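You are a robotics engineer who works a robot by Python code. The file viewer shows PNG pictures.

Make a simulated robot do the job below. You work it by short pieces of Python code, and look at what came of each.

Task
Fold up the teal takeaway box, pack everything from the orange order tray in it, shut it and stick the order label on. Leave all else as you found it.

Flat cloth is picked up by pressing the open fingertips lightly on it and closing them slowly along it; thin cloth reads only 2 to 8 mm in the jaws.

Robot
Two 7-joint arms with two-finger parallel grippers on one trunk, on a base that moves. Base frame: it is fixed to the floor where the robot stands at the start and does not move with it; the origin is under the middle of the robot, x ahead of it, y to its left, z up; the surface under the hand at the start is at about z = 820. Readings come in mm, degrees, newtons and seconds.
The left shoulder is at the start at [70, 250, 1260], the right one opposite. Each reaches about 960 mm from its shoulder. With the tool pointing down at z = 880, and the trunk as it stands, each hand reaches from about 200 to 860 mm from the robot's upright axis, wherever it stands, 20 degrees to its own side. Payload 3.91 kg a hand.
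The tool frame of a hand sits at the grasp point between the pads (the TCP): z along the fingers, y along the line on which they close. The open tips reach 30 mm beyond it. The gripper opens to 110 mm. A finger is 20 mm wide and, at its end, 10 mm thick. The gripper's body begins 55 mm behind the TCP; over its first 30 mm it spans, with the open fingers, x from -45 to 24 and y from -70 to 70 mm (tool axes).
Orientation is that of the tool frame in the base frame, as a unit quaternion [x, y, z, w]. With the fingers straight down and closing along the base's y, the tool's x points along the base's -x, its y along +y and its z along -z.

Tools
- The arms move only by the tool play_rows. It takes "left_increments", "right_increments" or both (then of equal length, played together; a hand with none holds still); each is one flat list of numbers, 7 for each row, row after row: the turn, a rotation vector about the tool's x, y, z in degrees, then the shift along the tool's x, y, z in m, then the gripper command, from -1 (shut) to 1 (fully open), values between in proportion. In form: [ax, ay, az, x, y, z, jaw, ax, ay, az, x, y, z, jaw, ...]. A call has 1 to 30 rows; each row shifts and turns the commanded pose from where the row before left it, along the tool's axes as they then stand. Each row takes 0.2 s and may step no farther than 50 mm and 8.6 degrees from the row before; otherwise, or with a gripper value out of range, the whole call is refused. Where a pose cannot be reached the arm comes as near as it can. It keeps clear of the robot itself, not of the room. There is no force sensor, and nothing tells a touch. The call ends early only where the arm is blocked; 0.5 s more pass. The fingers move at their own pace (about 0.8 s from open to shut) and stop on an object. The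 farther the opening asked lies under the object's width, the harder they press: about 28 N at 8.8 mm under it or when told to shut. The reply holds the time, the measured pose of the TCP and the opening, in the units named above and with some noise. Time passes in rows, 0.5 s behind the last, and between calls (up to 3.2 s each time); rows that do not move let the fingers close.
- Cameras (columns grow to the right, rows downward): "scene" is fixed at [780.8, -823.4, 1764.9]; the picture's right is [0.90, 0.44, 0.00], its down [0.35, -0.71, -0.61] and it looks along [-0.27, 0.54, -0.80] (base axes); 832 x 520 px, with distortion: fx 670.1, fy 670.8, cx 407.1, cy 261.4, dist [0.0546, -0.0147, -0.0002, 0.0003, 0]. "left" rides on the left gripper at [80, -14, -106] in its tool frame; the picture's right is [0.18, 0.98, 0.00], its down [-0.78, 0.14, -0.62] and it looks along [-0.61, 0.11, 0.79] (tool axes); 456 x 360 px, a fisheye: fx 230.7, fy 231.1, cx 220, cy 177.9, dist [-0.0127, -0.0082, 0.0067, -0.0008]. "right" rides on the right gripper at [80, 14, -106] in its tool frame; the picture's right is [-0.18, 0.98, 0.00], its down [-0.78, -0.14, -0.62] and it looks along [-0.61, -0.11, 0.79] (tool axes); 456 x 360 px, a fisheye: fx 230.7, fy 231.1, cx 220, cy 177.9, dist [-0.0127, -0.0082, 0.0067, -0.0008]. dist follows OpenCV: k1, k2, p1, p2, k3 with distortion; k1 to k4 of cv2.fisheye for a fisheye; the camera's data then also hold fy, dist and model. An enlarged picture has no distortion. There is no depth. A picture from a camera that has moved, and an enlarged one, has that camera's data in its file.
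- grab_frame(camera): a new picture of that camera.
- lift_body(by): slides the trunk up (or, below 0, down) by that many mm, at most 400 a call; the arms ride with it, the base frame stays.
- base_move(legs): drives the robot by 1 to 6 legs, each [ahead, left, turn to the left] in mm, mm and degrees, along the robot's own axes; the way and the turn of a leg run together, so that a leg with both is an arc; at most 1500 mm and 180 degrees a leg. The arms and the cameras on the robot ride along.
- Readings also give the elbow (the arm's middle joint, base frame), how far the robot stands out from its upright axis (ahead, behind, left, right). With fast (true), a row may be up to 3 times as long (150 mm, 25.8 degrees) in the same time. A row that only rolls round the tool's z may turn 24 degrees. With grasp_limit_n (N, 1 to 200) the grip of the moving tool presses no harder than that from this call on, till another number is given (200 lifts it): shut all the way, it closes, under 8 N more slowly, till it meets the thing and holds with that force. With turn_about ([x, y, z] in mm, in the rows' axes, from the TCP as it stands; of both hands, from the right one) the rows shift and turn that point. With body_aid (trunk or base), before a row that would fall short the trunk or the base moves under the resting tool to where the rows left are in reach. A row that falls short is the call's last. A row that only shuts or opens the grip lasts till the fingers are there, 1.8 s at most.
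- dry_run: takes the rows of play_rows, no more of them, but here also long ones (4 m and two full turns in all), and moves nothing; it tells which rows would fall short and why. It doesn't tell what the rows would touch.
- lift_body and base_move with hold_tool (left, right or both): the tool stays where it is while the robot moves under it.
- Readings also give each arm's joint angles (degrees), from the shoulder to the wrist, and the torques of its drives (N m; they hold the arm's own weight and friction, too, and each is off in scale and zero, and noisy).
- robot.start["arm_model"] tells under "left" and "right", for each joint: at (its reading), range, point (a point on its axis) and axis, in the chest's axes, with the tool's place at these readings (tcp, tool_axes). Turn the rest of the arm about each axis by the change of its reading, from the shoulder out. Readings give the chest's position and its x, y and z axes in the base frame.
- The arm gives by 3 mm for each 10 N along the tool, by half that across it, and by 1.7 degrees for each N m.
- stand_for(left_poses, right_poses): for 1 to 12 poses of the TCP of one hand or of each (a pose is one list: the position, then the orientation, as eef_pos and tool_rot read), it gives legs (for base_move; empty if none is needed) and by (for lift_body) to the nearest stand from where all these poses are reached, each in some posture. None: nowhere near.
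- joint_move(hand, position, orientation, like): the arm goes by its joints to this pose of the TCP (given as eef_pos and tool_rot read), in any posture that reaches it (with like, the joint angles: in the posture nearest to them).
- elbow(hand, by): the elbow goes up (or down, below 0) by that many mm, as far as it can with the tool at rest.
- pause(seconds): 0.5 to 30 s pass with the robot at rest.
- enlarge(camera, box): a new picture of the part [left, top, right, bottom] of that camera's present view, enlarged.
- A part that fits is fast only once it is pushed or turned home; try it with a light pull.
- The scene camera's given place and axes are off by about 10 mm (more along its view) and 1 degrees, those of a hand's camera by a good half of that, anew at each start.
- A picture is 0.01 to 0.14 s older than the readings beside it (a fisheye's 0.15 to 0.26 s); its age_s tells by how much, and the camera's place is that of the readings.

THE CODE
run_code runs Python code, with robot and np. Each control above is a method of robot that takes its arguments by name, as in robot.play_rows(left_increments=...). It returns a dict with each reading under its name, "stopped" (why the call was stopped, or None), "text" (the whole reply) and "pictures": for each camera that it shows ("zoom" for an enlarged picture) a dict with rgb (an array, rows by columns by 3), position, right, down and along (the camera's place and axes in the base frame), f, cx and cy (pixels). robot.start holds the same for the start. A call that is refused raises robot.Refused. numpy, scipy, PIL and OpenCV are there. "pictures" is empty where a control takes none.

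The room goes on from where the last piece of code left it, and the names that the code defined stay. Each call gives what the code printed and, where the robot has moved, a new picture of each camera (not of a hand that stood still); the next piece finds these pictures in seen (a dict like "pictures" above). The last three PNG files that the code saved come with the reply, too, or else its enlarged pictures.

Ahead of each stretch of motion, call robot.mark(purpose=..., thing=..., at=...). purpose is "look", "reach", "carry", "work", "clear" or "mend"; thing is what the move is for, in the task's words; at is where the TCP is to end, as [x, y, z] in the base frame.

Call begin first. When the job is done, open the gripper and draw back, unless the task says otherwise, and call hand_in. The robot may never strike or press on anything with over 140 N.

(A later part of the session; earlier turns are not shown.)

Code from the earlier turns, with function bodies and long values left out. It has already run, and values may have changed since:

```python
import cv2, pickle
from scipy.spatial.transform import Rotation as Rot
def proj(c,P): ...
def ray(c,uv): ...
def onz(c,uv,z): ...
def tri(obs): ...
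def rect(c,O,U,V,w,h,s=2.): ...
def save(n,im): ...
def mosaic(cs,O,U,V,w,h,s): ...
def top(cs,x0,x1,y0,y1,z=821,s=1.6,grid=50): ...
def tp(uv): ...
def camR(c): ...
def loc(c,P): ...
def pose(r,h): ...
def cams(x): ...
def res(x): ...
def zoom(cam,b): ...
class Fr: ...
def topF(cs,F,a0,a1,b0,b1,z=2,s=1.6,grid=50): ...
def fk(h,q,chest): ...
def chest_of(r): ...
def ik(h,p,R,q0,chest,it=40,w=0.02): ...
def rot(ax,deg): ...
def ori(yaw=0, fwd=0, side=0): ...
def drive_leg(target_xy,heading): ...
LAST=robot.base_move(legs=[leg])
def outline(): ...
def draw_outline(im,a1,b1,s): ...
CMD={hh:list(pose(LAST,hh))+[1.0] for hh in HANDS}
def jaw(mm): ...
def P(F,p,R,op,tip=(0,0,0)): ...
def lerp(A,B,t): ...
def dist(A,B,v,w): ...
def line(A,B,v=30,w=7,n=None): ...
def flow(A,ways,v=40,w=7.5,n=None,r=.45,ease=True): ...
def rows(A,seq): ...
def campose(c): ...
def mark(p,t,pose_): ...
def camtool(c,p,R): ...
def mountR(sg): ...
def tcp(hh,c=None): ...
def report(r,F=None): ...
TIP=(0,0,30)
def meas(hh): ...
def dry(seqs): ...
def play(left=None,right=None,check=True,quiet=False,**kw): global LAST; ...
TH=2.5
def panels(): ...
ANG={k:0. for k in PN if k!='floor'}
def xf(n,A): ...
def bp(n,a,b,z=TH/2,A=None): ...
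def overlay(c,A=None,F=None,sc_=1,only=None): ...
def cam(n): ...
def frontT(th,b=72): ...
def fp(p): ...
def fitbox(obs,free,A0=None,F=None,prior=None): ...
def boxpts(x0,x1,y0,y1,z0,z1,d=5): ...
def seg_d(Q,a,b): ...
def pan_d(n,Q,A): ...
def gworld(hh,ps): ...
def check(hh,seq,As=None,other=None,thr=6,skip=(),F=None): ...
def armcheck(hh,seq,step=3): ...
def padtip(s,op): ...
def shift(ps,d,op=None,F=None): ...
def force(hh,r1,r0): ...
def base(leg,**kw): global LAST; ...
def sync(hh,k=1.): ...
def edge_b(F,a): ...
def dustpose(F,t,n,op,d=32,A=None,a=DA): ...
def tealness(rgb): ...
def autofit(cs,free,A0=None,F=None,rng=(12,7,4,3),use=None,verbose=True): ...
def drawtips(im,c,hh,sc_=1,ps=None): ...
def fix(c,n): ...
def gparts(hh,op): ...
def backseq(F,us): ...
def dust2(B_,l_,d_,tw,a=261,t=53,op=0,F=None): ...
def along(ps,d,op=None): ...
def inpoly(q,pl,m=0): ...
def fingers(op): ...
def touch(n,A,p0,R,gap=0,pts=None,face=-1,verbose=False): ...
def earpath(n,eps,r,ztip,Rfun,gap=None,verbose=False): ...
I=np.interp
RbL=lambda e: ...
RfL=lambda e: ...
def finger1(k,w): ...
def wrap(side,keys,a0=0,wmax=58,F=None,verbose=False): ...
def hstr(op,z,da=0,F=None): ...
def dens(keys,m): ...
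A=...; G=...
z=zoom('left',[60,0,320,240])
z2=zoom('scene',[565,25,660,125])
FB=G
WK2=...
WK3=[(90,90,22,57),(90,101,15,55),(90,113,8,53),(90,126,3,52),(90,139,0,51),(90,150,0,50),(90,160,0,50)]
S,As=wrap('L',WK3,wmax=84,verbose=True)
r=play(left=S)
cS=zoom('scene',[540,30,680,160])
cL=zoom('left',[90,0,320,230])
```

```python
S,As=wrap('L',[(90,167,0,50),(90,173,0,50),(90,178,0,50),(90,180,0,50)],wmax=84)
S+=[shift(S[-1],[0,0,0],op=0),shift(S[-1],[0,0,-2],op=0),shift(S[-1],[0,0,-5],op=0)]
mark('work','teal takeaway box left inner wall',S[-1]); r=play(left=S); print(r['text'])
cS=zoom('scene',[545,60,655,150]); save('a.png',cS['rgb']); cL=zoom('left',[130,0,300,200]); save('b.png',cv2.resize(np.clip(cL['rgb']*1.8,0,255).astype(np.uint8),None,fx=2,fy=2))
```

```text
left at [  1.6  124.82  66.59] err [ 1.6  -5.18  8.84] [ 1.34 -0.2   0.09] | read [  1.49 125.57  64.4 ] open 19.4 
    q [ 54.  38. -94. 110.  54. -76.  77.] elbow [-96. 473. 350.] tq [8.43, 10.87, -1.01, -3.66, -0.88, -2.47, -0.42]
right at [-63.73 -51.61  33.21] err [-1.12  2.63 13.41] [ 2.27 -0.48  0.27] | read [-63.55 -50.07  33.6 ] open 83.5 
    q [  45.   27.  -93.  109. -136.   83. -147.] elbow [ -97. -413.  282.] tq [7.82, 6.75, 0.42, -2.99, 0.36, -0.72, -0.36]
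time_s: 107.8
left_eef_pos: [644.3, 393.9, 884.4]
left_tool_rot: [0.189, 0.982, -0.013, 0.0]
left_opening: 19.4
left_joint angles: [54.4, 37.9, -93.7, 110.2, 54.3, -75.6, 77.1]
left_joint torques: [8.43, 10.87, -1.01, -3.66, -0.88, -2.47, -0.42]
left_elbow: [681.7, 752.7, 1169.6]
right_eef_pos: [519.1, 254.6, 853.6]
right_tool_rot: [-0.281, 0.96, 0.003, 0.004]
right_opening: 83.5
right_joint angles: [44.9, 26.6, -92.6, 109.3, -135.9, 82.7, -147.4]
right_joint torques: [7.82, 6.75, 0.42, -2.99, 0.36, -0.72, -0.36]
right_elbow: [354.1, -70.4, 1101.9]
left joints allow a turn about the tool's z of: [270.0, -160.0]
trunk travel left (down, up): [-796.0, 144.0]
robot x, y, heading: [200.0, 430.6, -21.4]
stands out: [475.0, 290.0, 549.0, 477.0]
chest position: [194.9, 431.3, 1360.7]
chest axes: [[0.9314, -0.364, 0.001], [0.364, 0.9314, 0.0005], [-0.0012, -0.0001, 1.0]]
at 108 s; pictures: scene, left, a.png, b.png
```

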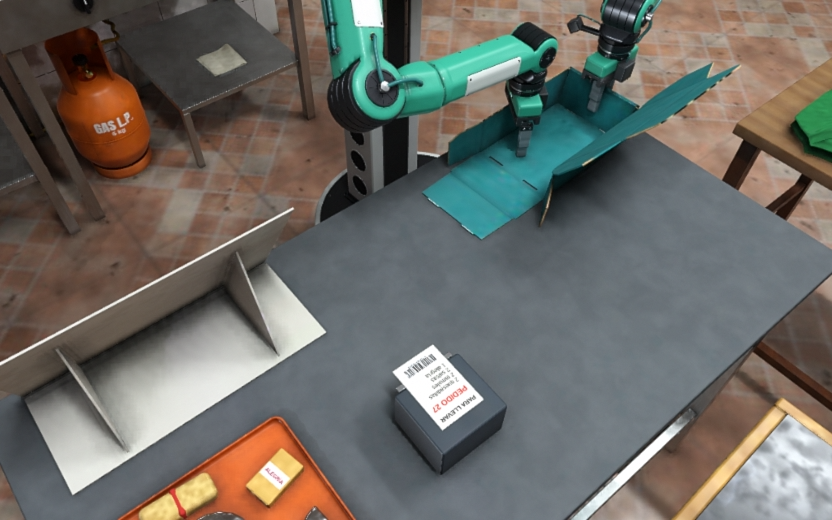

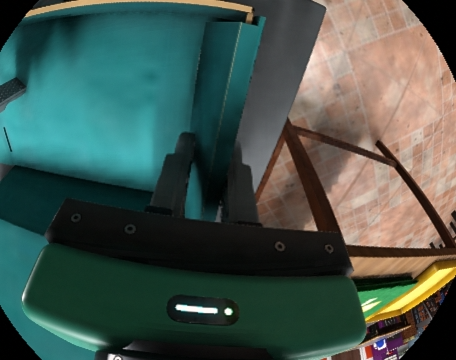

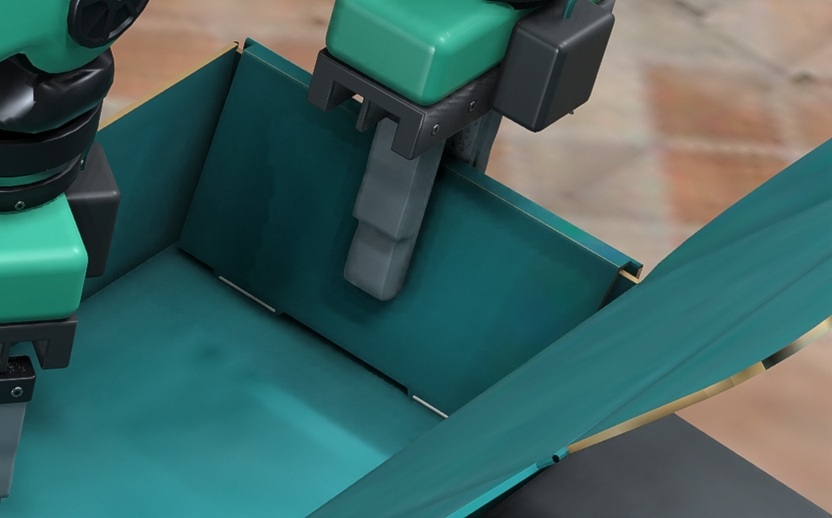

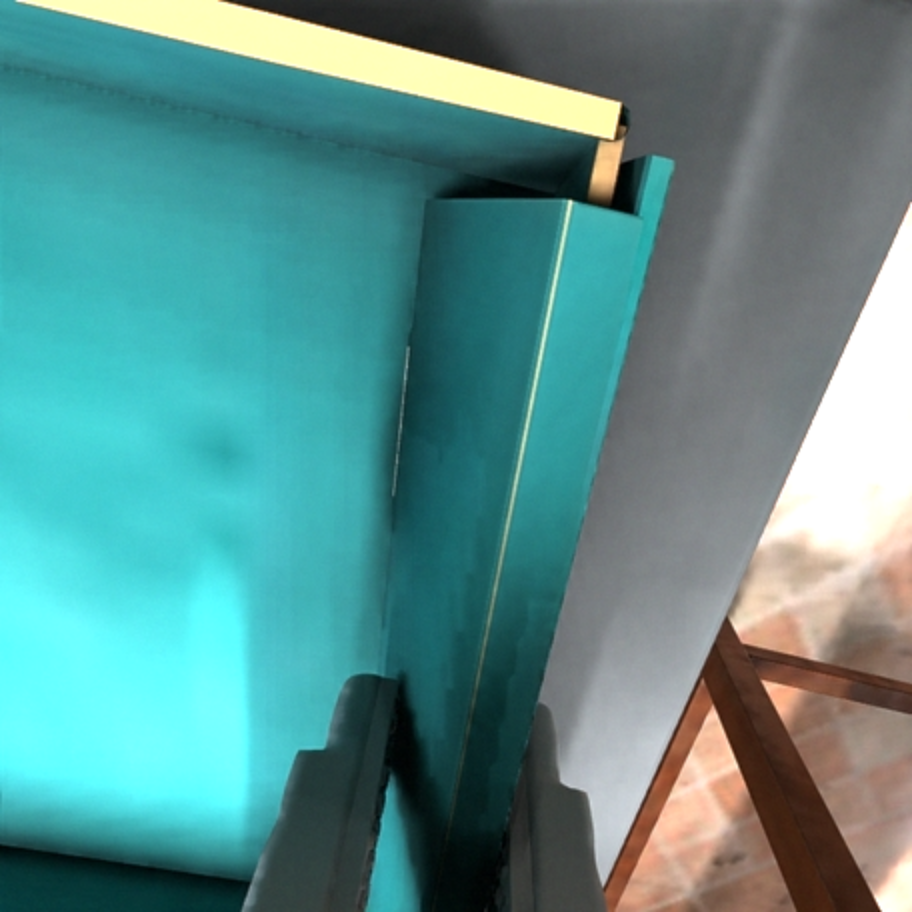

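```python
def sq(op,z,opc=None,b=135.0,s=1,a=0,F=None):
    return P(F or FB,[a,s*(b-op/2),z],ori(),op if opc is None else opc,tip=TIP)
S=[sq(26,37,30),sq(33,27),sq(36,17),sq(36,11),sq(30,11),sq(23,11.5,20),sq(16,12,8),sq(10,12,0),sq(8.5,12,0),sq(8.5,12,0)]
mark('work','teal takeaway box left inner wall',S[-1]); r=play(left=S); print([ (k,r[k]) for k in r if k not in robot.start and k!='text'])
cS=zoom('scene',[545,60,655,150]); save('a.png',cS['rgb']); cL=zoom('left',[130,0,300,200]); save('b.png',cv2.resize(np.clip(cL['rgb']*1.8,0,255).astype(np.uint8),None,fx=2,fy=2))
```

```text
left at [  0.47 129.4   42.43] err [ 0.47 -1.35  0.43] [ 0.   -0.02 -0.02] | read [  0.09 131.26  40.9 ] open 9.0 
    q [ 53.  37. -95. 108.  52. -74.  77.] elbow [-96. 472. 344.] tq [14.92, 5.31, 3.87, 3.21, -0.01, -1.17, -0.4]
right at [-63.25 -49.9   32.39] err [-0.64  4.34 12.59] [ 2.31 -0.25  0.27] | read [-63.45 -50.03  33.5 ] open 83.6 
    q [  45.   27.  -93.  110. -136.   83. -147.] elbow [ -97. -413.  282.] tq [8.88, 6.39, 0.9, -3.01, 0.02, -1.03, -0.29]
[("left joints allow a turn about the tool's z of", [270.0, -160.0])]
at 110 s; pictures: scene, left, a.png, b.png
```

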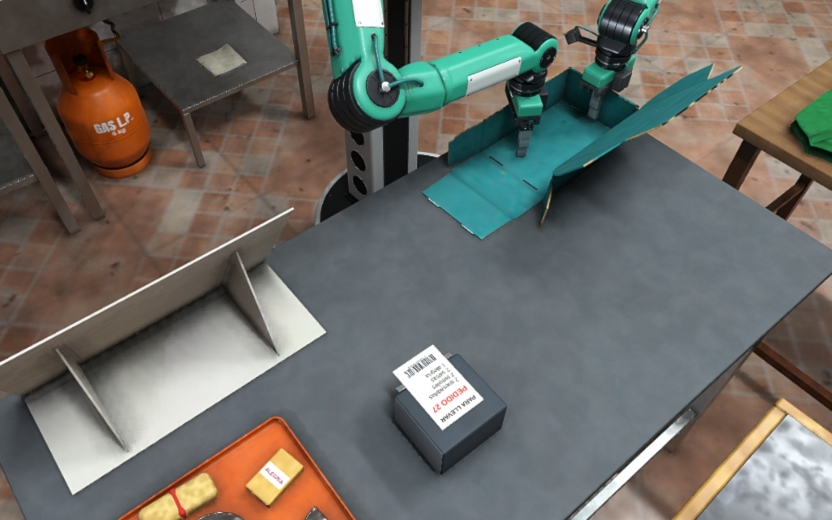

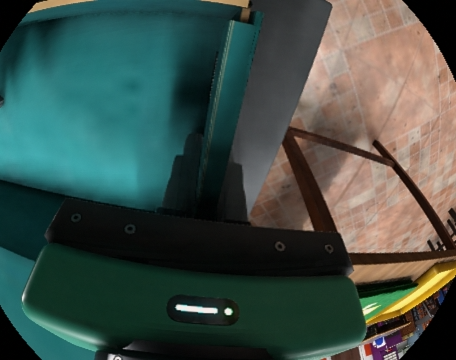

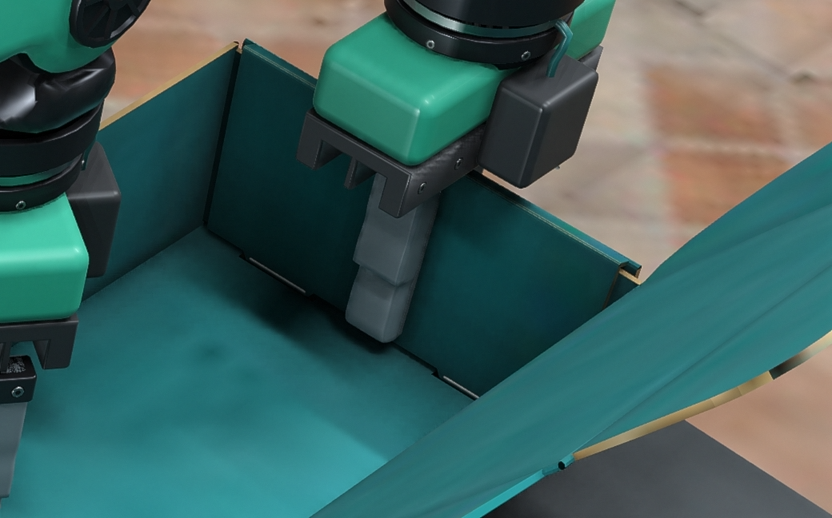

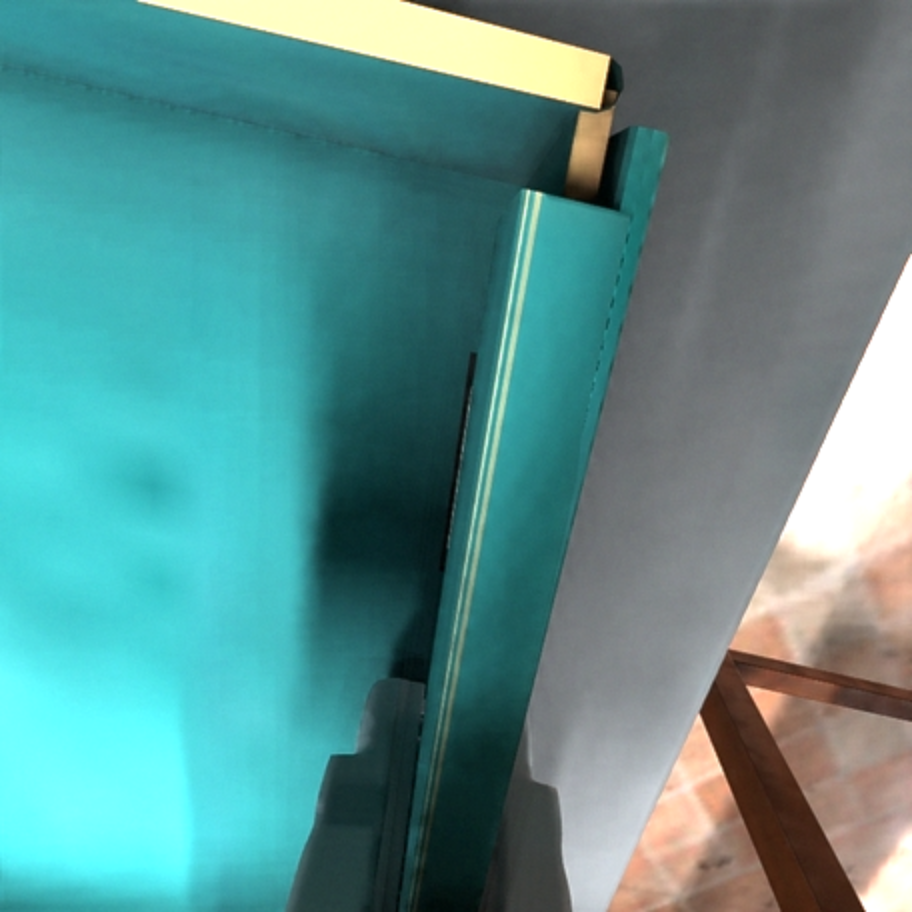

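```python
print(LAST['text'])
z=zoom('scene',[560,95,620,135]); save('a.png',np.clip(z['rgb']*1.7,0,255).astype(np.uint8))
z=zoom('scene',[612,88,652,122]); save('b.png',np.clip(z['rgb']*1.5,0,255).astype(np.uint8))
z=zoom('left',[185,40,245,110]); save('c.png',cv2.resize(np.clip(z['rgb']*2.2,0,255).astype(np.uint8),None,fx=1.5,fy=1.5))
```

```text
time_s: 110.0
left_eef_pos: [645.1, 399.7, 860.9]
left_tool_rot: [0.188, 0.982, 0.0, 0.0]
left_opening: 9.0
left_joint angles: [53.4, 36.9, -95.4, 107.5, 52.5, -74.4, 77.1]
left_joint torques: [14.92, 5.31, 3.87, 3.21, -0.01, -1.17, -0.4]
left_elbow: [681.7, 751.5, 1164.0]
right_eef_pos: [519.2, 254.6, 853.5]
right_tool_rot: [-0.282, 0.959, 0.003, 0.002]
right_opening: 83.6
right_joint angles: [44.9, 26.6, -92.7, 109.5, -136.0, 82.8, -147.3]
right_joint torques: [8.88, 6.39, 0.9, -3.01, 0.02, -1.03, -0.29]
right_elbow: [354.1, -70.4, 1101.9]
left joints allow a turn about the tool's z of: [270.0, -160.0]
trunk travel left (down, up): [-796.0, 144.0]
robot x, y, heading: [200.0, 430.6, -21.4]
stands out: [475.0, 290.0, 545.0, 476.0]
chest position: [197.1, 431.3, 1362.0]
chest axes: [[0.9314, -0.364, -0.0001], [0.364, 0.9314, -0.0003], [0.0002, 0.0002, 1.0]]
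at 110 s; pictures: a.png, b.png, c.png
```

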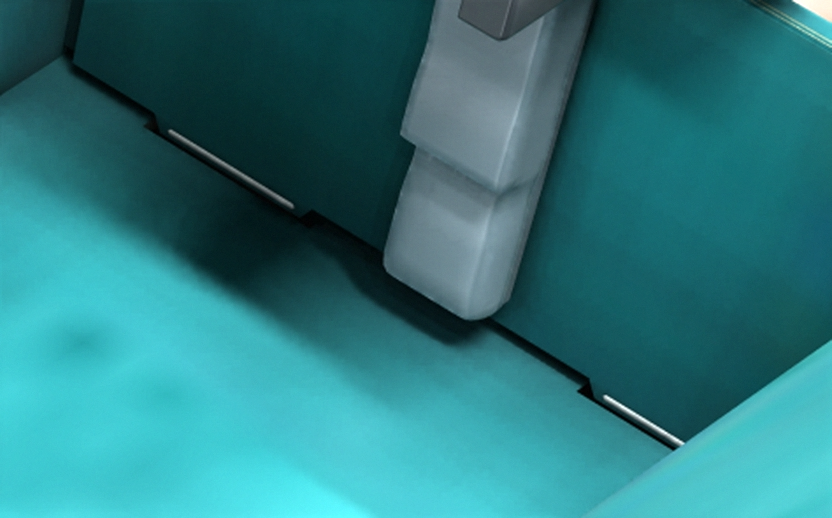

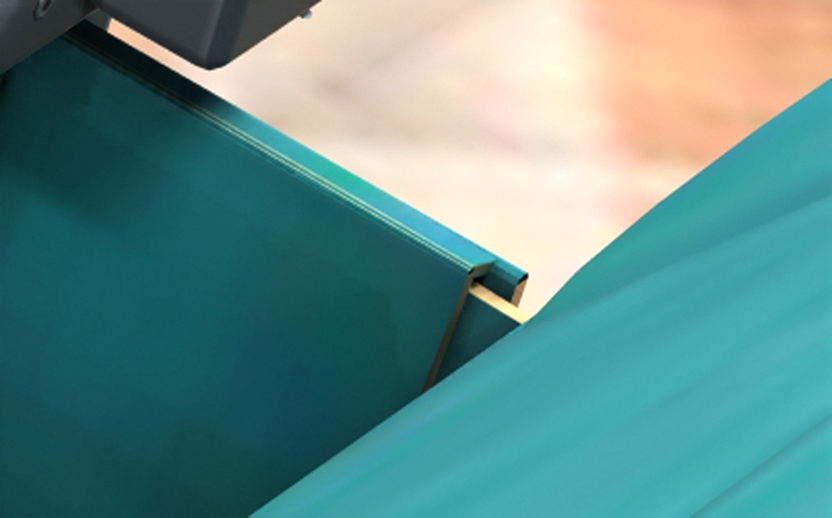

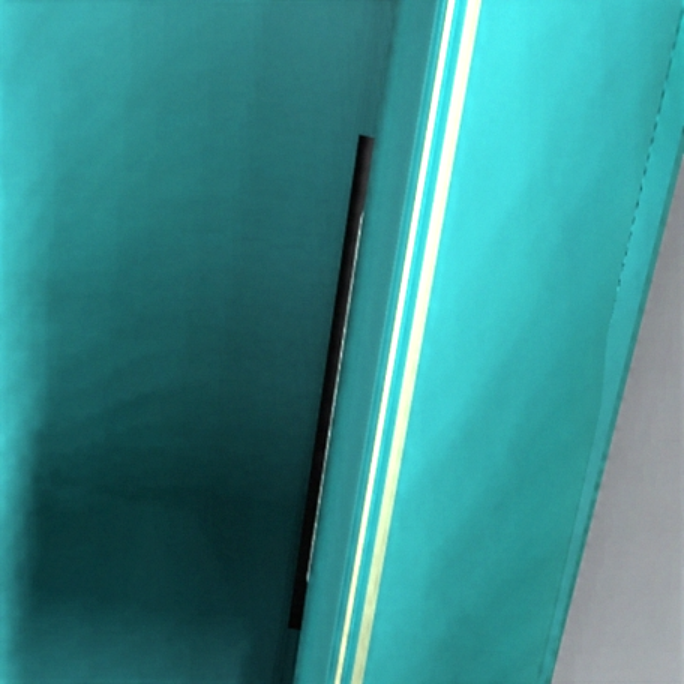

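```python
c0=CMD['left']; S=[shift(c0,[0,0,-d],op=5) for d in (2,8,14,19,22,22,22)]
mark('work','teal takeaway box left inner wall',S[-1]); r=play(left=S); print([ (k,r[k]) for k in r if k not in robot.start and k!='text'])
z=zoom('scene',[560,95,620,135]); save('a.png',np.clip(z['rgb']*1.7,0,255).astype(np.uint8))
z=zoom('scene',[612,88,652,122]); save('b.png',np.clip(z['rgb']*1.5,0,255).astype(np.uint8))
```

```text
left at [  2.41 128.49  34.48] err [ 2.41 -2.26 14.48] [ 0.3  -0.39  0.2 ] | read [  0.9  130.29  32.3 ] open 9.0 
    q [ 53.  36. -95. 106.  52. -74.  76.] elbow [-97. 465. 336.] tq [3.51, 4.53, -3.74, -3.18, -0.47, 0.36, -0.3]
right at [-63.63 -50.64  32.38] err [-1.03  3.6  12.58] [ 2.46 -0.43  0.34] | read [-63.62 -49.88  33.4 ] open 84.1 
    q [  45.   27.  -93.  109. -136.   83. -148.] elbow [ -96. -418.  281.] tq [7.85, 4.81, 0.08, -1.75, 0.49, -0.94, -0.24]
[("left joints allow a turn about the tool's z of", [270.0, -160.0])]
at 112 s; pictures: scene, left, a.png, b.png
```

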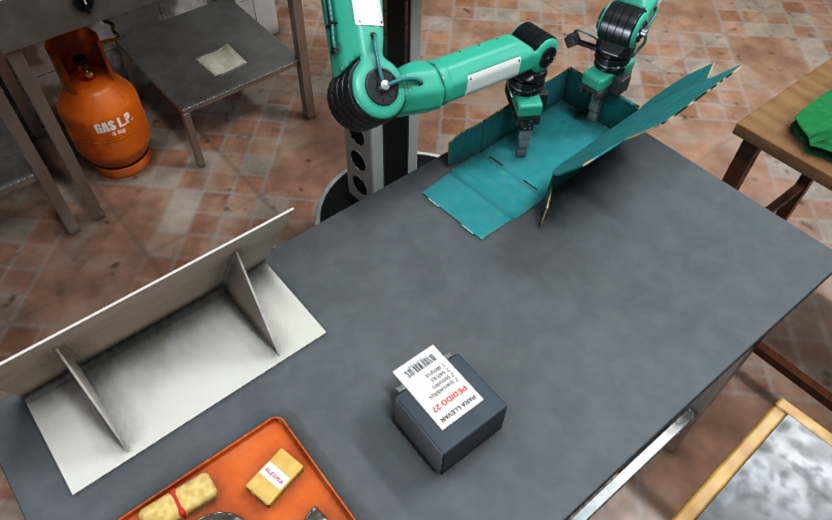

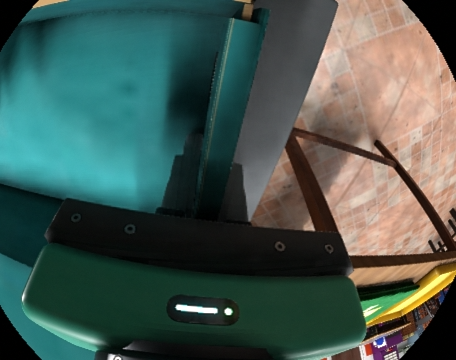

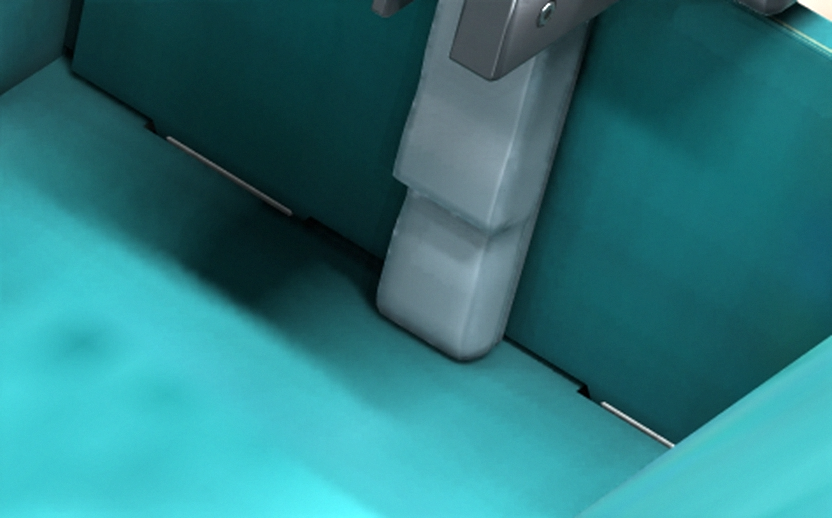

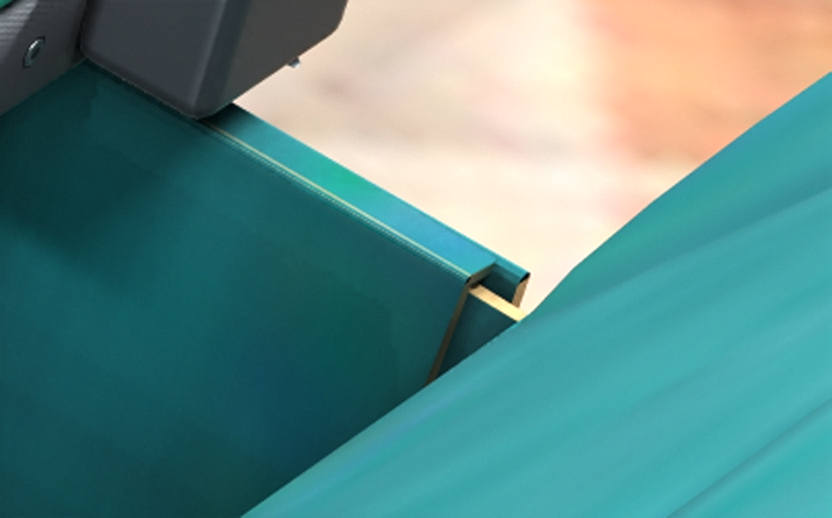

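```python
ANG.update(oL=90.,sL=90.,iL=90.,eFL=90.,eBL=90.)
cS=zoom('scene',[400,0,800,280]); A,G=autofit([cS],['x','y','t','F','B','lid','eFR','eBR'],{'B':86},rng=(10,6,4,3),use=['floor','F','eFR','oR','iR','eBR','sL','oL','lid','dL','B']); save('a.png',overlay(cS,A,G))
FB=G; ANG.update(A)
RfR=lambda e: ori(0,I(e,[-10,40,120,165],[8,6,0,-5]),I(e,[-10,60,130,165],[14,16,20,20]))
epsF=[-9,-2,12,28,44,60,76,92,108,124,140,153,163,168,168]
SF,AF=earpath('eFR',epsF,lambda e:I(e,[-10,165],[66,62]),lambda e:I(e,[-10,30,90,165],[20,20,16,14]),RfR,gap=[8]+[0]*14)
cR=CMD['right']
app=flow(cR,[shift(cR,[0,0,14],op=96),shift(cR,[0,0,128],op=96),P(FB,[-135,-150,112],ori(15,4,8),30,tip=TIP),shift(SF[0],[-6,0,55]),SF[0]],v=38,r=.35)
SFr,_=earpath('eFR',[158,140,120,100,80],lambda e:62,lambda e:16,lambda e:RfR(150))
out=P(FB,[-18,-178,24],ori(0,0,22),0,tip=TIP)
check('right',app,thr=8); check('right',SF,AF,skip=[('f+','eFR'),('f-','eFR')],thr=7); print(len(app),dry(dict(right=app+SF+SFr+[out])))
```

```text
{'x': 0.9, 'y': -1.9, 't': -0.3, 'F': 87.9, 'B': 85.0, 'lid': -34.8, 'eFR': -8.3, 'eBR': -33.0} n 279 med 0.48
   right ('f+', 'F') [(0, 1.9), (1, 5.3), (2, 6.7)]
   right ('f+', 'table') [(0, 4.6)]
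   right ('f-', 'floor') [(0, -0.5)]
   right ('f-', 'table') [(0, 0.1)]
   right ('body', 'F') [(0, 5.1)]
   right clear
14 True
at 112 s; pictures: scene, a.png
```

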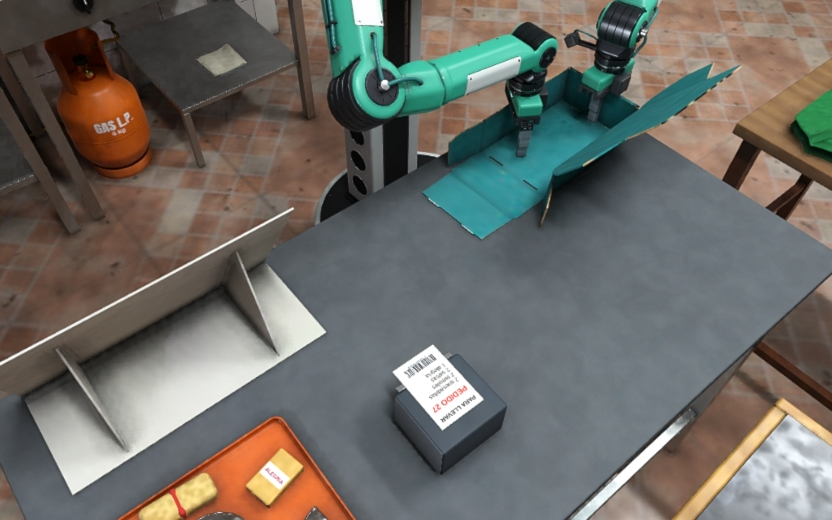

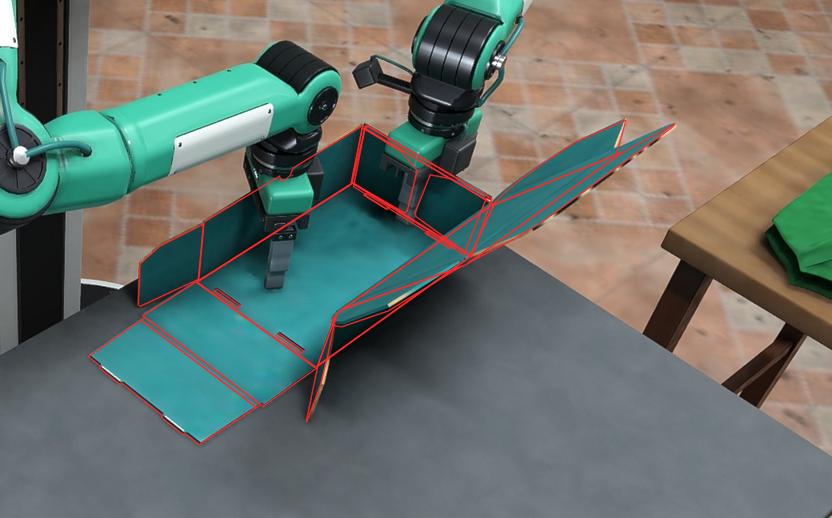

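```python
mark('reach','teal takeaway box right front ear',app[-1]); play(left=[shift(CMD['left'],[0,0,1],op=0)],right=app)
sync('right',.8)
cS=zoom('scene',[400,0,800,280]); A,G=autofit([cS],['x','y','t','F','eFR'],rng=(10,6,4,3),use=['floor','F','eFR','oR','iR','eBR','sL','oL','lid','dL','B']); FB=G; ANG.update(A)
SF,AF=earpath('eFR',epsF,lambda e:I(e,[-10,165],[66,62]),lambda e:I(e,[-10,30,90,165],[20,20,16,14]),RfR,gap=[8]+[0]*14)
SFr,_=earpath('eFR',[158,140,120,100,80],lambda e:62,lambda e:16,lambda e:RfR(150))
out=P(FB,[-14,-180,24],ori(0,0,22),0,tip=TIP)
mark('work','teal takeaway box right front ear',SF[-1]); play(right=SF[1:],quiet=True)
cS=zoom('scene',[400,50,700,260]); save('a.png',overlay(cS,AF[-1]))
mark('clear','teal takeaway box right front ear',out); play(right=SFr+[out])
cS=zoom('scene',[400,0,800,280]); A,G=autofit([cS],['x','y','t','F','B','lid','eBR'],{'eFR':87},rng=(10,6,4,3),use=['floor','F','oR','iR','eBR','sL','oL','lid','dL','B']); save('b.png',overlay(cS,A,G)); save('c.png',overlay(cam('right'),A,G,sc_=2))
```

```text
left at [  0.37 130.42  33.97] err [ 1.81 -2.19 12.97] [ 0.11 -0.21 -0.26] | read [ -0.34 131.92  32.7 ] open 9.3 
    q [ 52.  37. -95. 106.  52. -74.  77.] elbow [-99. 470. 338.] tq [4.42, 3.81, -1.93, -3.23, -1.29, 0.73, -0.25]
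right at [-120.91 -197.74   46.93] err [ 1.25  1.43 -1.9 ] [ 0.05 -0.25  0.07] | read [-121.23 -196.29   46.9 ] open 0.0 
    q [  25.   58.  -80.  128. -150.   60. -104.] elbow [-251. -582.  335.] tq [8.47, 10.11, 4.82, 8.25, 0.18, -0.46, -0.15]
{'x': 1.6, 'y': -0.6, 't': 0.4, 'F': 87.7, 'eFR': -8.5} n 295 med 0.43
left at [ -0.25 130.93  33.95] err [ 1.88 -2.3  12.95] [ 0.13 -0.2  -0.2 ] | read [ -0.85 132.37  32.7 ] open 9.3 
    q [ 52.  37. -95. 106.  52. -74.  77.] elbow [-98. 471. 338.] tq [4.39, 3.9, -2.05, -3.41, -1.28, 0.45, -0.22]
right at [ -13.81 -191.47   53.66] err [ 0.19 -0.23  1.85] [-0.04 -0.14 -0.17] | read [ -14.97 -189.86   53.7 ] open 0.0 
    q [  36.   53.  -75.  112. -118.   56. -125.] elbow [-208. -560.  339.] tq [12.73, 8.78, 7.0, 6.08, 0.32, -0.39, -0.07]
{'x': 0.9, 'y': -0.2, 't': -0.2, 'F': 87.0, 'B': 85.9, 'lid': -35.6, 'eBR': -33.5} n 248 med 0.51
at 120 s; pictures: scene, right, a.png, b.png, c.png
```

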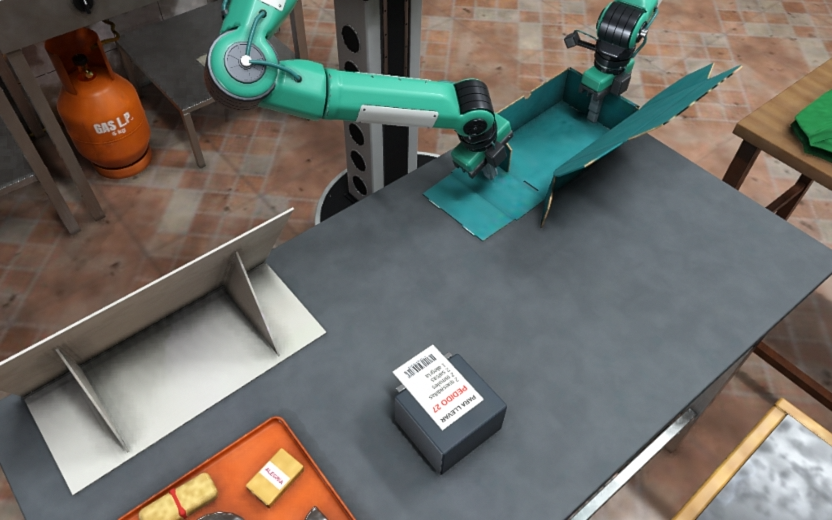

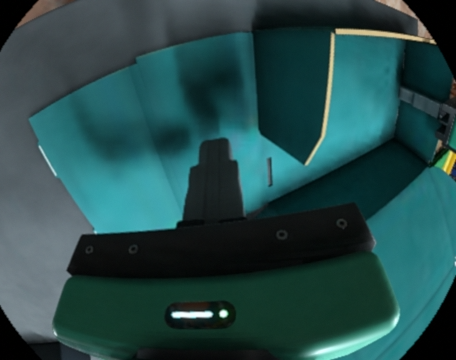

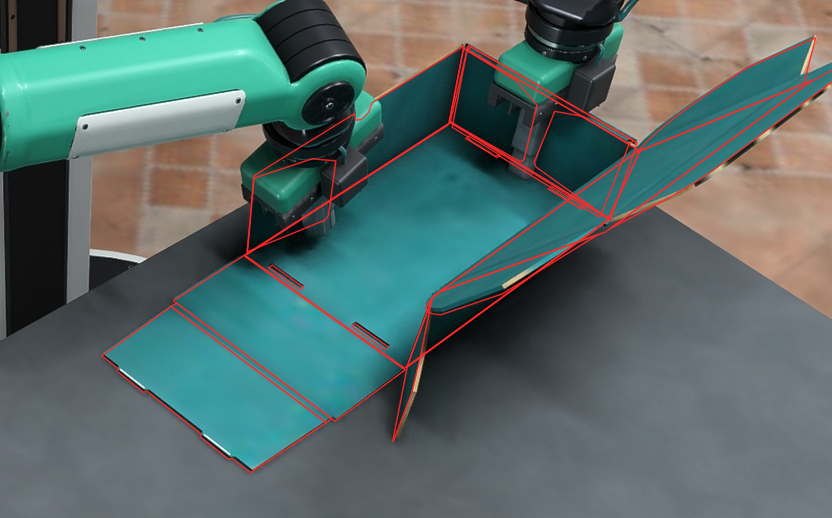

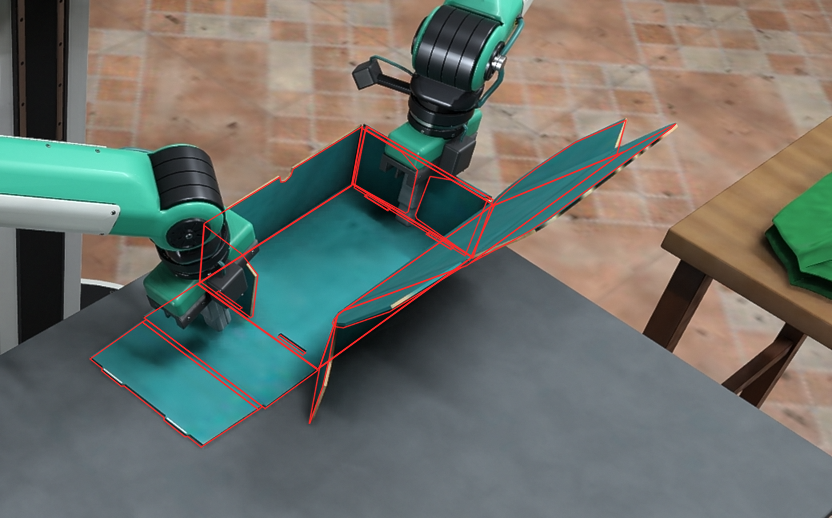

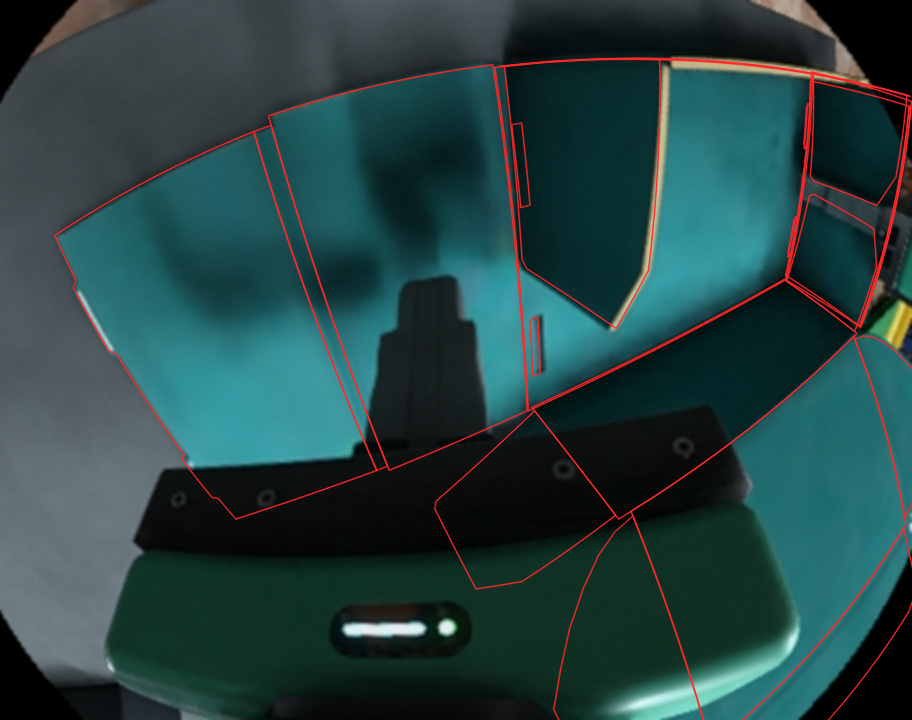

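```python
FB=G; ANG.update(A); sync('right',.5)
RbR=lambda e: ori(0,I(e,[-35,20,90,165],[-5,3,8,10]),I(e,[-35,10,60,110,165],[56,52,32,18,18]))
epsB=[-33.5,-27,-14,0,15,30,45,60,76,92,108,124,140,153,162,167,167]
SB,AB=earpath('eBR',epsB,lambda e:I(e,[-35,20,165],[72,66,62]),lambda e:I(e,[-35,30,90],[26,20,14]),RbR,gap=[7]+[0]*16)
app=flow(CMD['right'],[P(FB,[95,-238,45],ori(0,-3,50),0,tip=TIP),along(SB[0],[-5,0,-52]),SB[0]],v=35,r=.35)
SBr,_=earpath('eBR',[158,140,120,100,80],lambda e:62,lambda e:15,lambda e:RbR(140))
out=P(FB,[18,-180,24],ori(0,8,20),0,tip=TIP)
check('right',app,thr=7); check('right',SB,AB,skip=[('f+','eBR'),('f-','eBR')],thr=7); print(len(app),dry(dict(right=app+SB+SBr+[out])))
```

```text
right ('f+', 'eBR') [(7, 6.8), (8, 5.9)]
   right ('f-', 'eBR') [(7, 6.6), (8, 5.6)]
   right ('f-', 'oR') [(9, 6.6)]
dry (32 rows, step 2): right hand would fall short: row 3, 4, 5, 6, 7 (row 3: joint 7 at its end (1 is at the shoulder); short by 12.0 mm and 2.0 degrees; another posture of the arm reaches the last pose; with body_aid the robot looks for a place from which the rows are in reach)
9 False
at 120 s; pictures: scene
```

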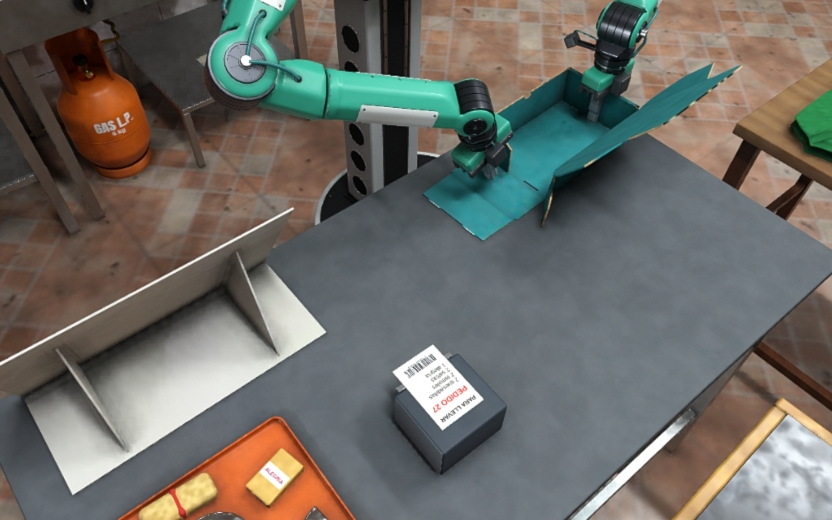

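```python
for lam,yaw,fw in [(56,-25,-5),(50,-20,-2),(50,-35,-2),(45,-20,0),(45,-35,0)]:
    RbR=lambda e: ori(I(e,[-35,15,90],[yaw,yaw,0]),I(e,[-35,20,90,165],[fw,3,8,10]),I(e,[-35,10,60,110,165],[lam,lam-3,30,18,18]))
    SB,AB=earpath('eBR',epsB,lambda e:I(e,[-35,20,165],[72,66,62]),lambda e:I(e,[-35,30,90],[26,20,14]),RbR,gap=[7]+[0]*16)
    app=flow(CMD['right'],[P(FB,[95,-238,45],ori(yaw,0,lam-5),0,tip=TIP),along(SB[0],[0,0,-52]),SB[0]],v=35,r=.35)
    print(lam,yaw,fw); check('right',app,thr=6); check('right',SB,AB,skip=[('f+','eBR'),('f-','eBR')],thr=6); print(len(app),dry(dict(right=app+SB)))
```

```text
56 -25 -5
   right ('f-', 'eBR') [(9, 5.3), (10, 3.0)]
   right clear
11 True
50 -20 -2
   right ('f-', 'eBR') [(8, 5.1), (9, 3.8)]
   right clear
10 True
50 -35 -2
   right ('f-', 'eBR') [(10, 3.4)]
   right clear
11 True
45 -20 0
   right ('f-', 'eBR') [(7, 5.1), (8, 3.7)]
   right clear
9 True
45 -35 0
   right ('f-', 'eBR') [(9, 4.9), (10, 4.5)]
   right clear
11 True
at 120 s; pictures: scene
```

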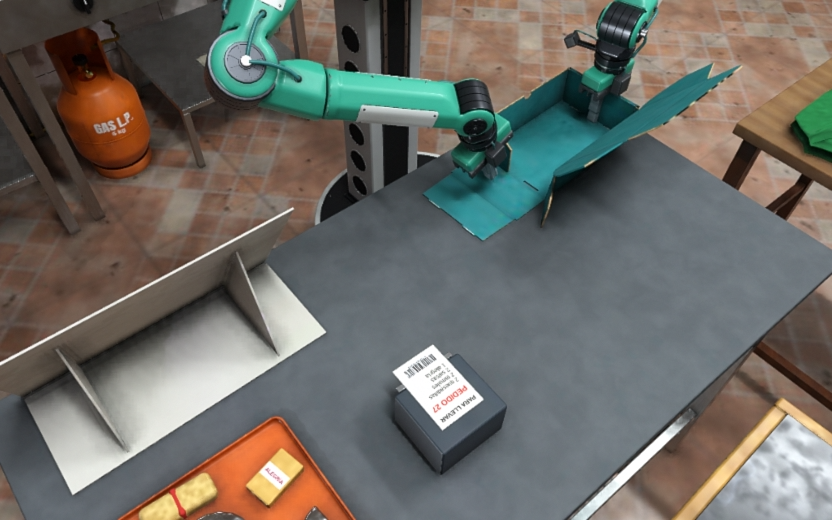

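```python
lam,yaw,fw=48,-25,-2
RbR=lambda e: ori(I(e,[-35,15,90],[yaw,yaw,0]),I(e,[-35,20,90,165],[fw,3,8,10]),I(e,[-35,10,60,110,165],[lam,lam-3,30,18,18]))
SB,AB=earpath('eBR',epsB,lambda e:I(e,[-35,20,165],[70,66,62]),lambda e:I(e,[-35,30,90],[26,20,14]),RbR,gap=[9]+[0]*16)
app=flow(CMD['right'],[P(FB,[95,-240,45],ori(yaw,0,lam-5),0,tip=TIP),along(SB[0],[-3,0,-54]),SB[0]],v=35,r=.35)
SBr,_=earpath('eBR',[158,140,120,100,80],lambda e:62,lambda e:15,lambda e:RbR(140))
out=P(FB,[18,-180,24],ori(0,8,20),0,tip=TIP)
check('right',app,thr=5); print(max(dist(a,b,50,8.6) for a,b in zip(SB,SB[1:])))
mark('reach','teal takeaway box right back ear',app[-1]); play(right=app,quiet=True)
mark('work','teal takeaway box right back ear',SB[-1]); play(right=SB[1:])
cS=zoom('scene',[400,50,700,260]); save('a.png',overlay(cS,AB[-1]))
mark('clear','teal takeaway box right back ear',out); play(right=SBr+[out])
cS=zoom('scene',[400,0,800,280]); A,G=autofit([cS],['x','y','t','F','B','lid'],{'eBR':86},rng=(10,6,4,3),use=['floor','F','oR','iR','sL','oL','lid','dL','B']); save('b.png',overlay(cS,A,G)); save('c.png',overlay(cam('right'),A,G,sc_=2))
```

```text
right clear
0.8569281464651602
left at [ -0.83 132.13  34.19] err [ 2.57 -1.32 13.19] [ 0.26 -0.32 -0.09] | read [ -2.   132.55  32.7 ] open 9.3 
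    q [ 52.  37. -95. 106.  52. -74.  77.] elbow [-100.  471.  338.] tq [4.05, 4.57, -3.23, -3.7, -0.04, 0.09, -0.65]
right at [ 56.31 -81.5   42.62] err [-0.62  0.02  0.52] [-0.13  0.02 -0.12] | read [ 55.64 -81.16  42.5 ] open 0.0 
    q [  40.   35.  -76.  103. -135.   62. -116.] elbow [-138. -468.  284.] tq [15.88, 4.39, 7.57, 7.11, 0.05, -0.62, -0.11]
left at [ -0.85 132.03  34.11] err [ 2.56 -1.43 13.11] [ 0.19 -0.32 -0.08] | read [ -1.87 132.49  32.7 ] open 9.3 
    q [ 52.  37. -95. 106.  52. -74.  77.] elbow [-100.  471.  338.] tq [4.22, 3.89, -2.96, -3.6, -0.78, 0.29, -0.35]
right at [  15.19 -192.86   51.25] err [ 1.11 -2.6  -0.67] [-0.3  -0.1   0.15] | read [  14.01 -190.12   51.4 ] open 0.0 
    q [  37.   52.  -76.  111. -126.   54. -122.] elbow [-199. -557.  339.] tq [13.7, 9.92, 7.49, 6.54, 0.31, -0.45, -0.16]
{'x': 0.2, 'y': 0.0, 't': -0.1, 'F': 87.0, 'B': 86.1, 'lid': -35.9} n 260 med 0.53
at 128 s; pictures: scene, right, a.png, b.png, c.png
```

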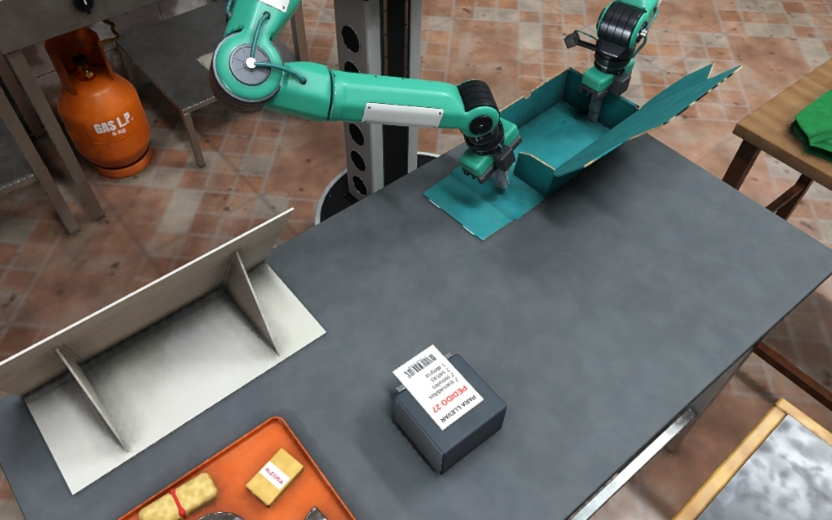

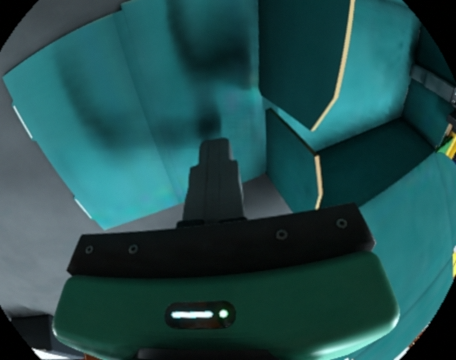

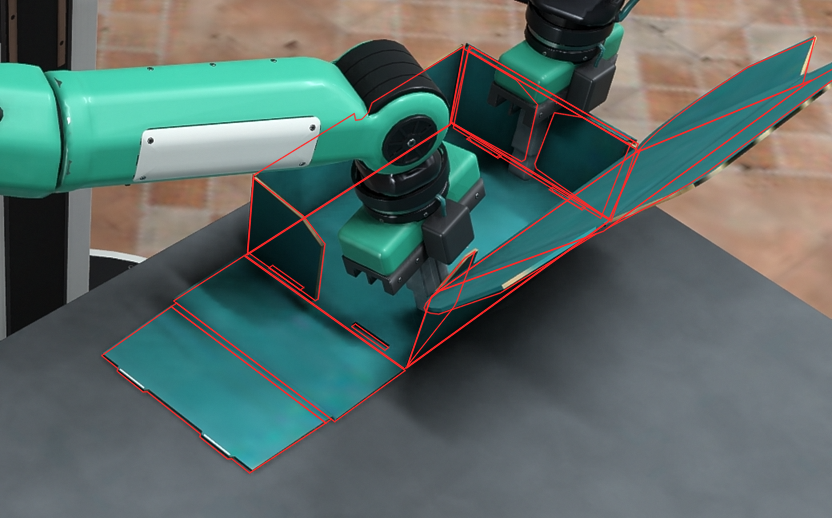

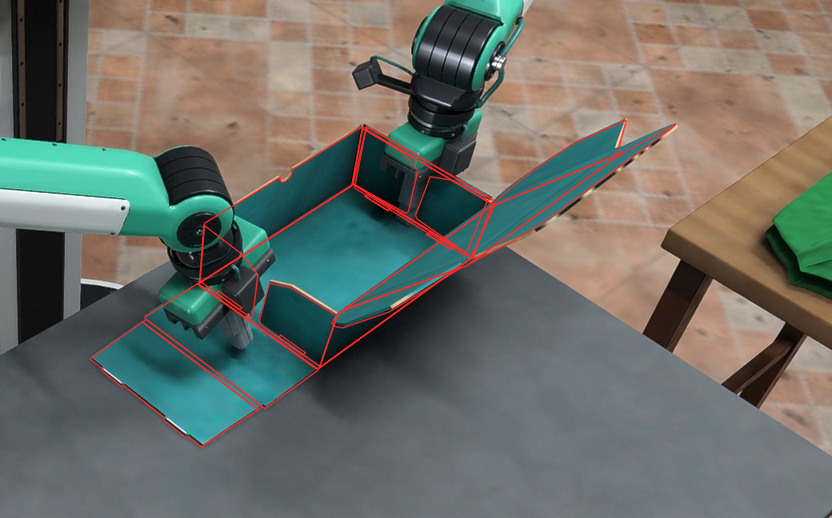

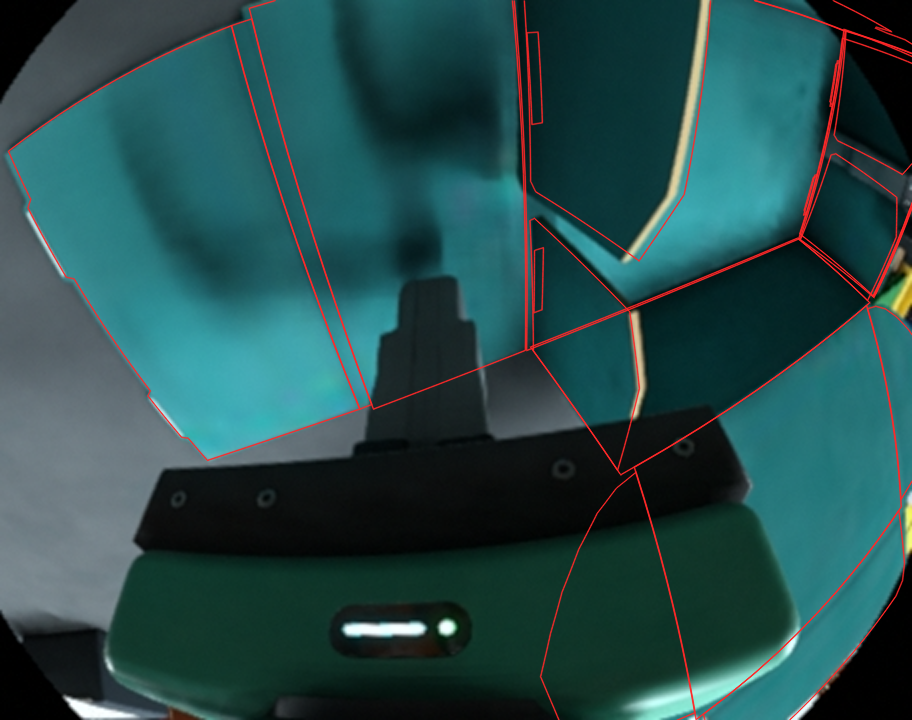

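```python
FB=G; ANG.update(A); ANG['eFR']=86.; sync('right',.5)
def rotabout(ps,axis,deg,pt,F=None):
    F=F or FB; Rw=Rot.from_rotvec(F.R@np.asarray(axis,float)*np.radians(deg)).as_matrix(); c=F.w(pt)
    return [c+Rw@(ps[0]-c),Rw@ps[1],ps[2]]
LAM=38
WR=[(17,0,LAM,65),(22,1,LAM,65),(30,2,LAM,64),(39,3,LAM,63),(48,4,LAM,63),(57,5,LAM,62),(66,7,LAM,62),(75,9,LAM,61),(83,11,LAM,61),(89,14,LAM,61)]
def lift_keys(keys,ops):
    S=[];As=[]
    for (th,ps,lam,rU),w in zip(keys,ops):
        A={'oR':th,'sR':ps/2,'iR':ps/2}; R=ori(0,0,lam)
        pU=touch('iR',A,bp('iR',0,-(220.5+rU),-5,A),R,0,pts=finger1(1,0)); S.append(P(FB,pU,R,w,tip=(0,w/2,30))); As.append(A)
    return S,As
SR,AR=lift_keys(WR,[0,0,0,5,15,28,42,55,66,72])
print([np.round(FB.l(s[0]+s[1]@[0,(s[2]+1)*27.5,30])[1:]) for s in SR],bp('iR',0,-300,0,AR[0]))
preR=shift(SR[0],[0,-42,8])
seqR=flow(CMD['right'],[P(FB,[5,-290,75],ori(0,0,32),0,tip=TIP),shift(preR,[0,0,25]),preR],v=30,n=10)
Lh=CMD['left']; L0=shift(Lh,[0,0,8])
seqL=[Lh]*4+[shift(Lh,[0,0,5]),rotabout(L0,[1,0,0],-1,[0,134,0])]+[rotabout(L0,[1,0,0],-t,[0,134,0]) for t in (3.5,6,8,9)]
check('right',seqR+SR[:1],{'oR':0},thr=5); check('right',SR,AR,skip=[('f+','iR')],thr=5)
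print(dry(dict(right=seqR+SR)))
```

```text
[array([-288.,   16.]), array([-285.,   33.]), array([-273.,   63.]), array([-258.,   87.]), array([-240.,  108.]), array([-220.,  124.]), array([-196.,  138.]), array([-170.,  146.]), array([-145.,  149.]), array([-125.,  149.])] [   0.   -293.07   48.88]
   right clear
   right clear
dry (20 rows, step 1): right hand would fall short: row 10 (row 10: joint 7 at its end (1 is at the shoulder); short by 3.0 mm and 0.0 degrees; another posture of the arm reaches the last pose; with body_aid the robot looks for a place from which the rows are in reach)
False
at 128 s; pictures: scene
```

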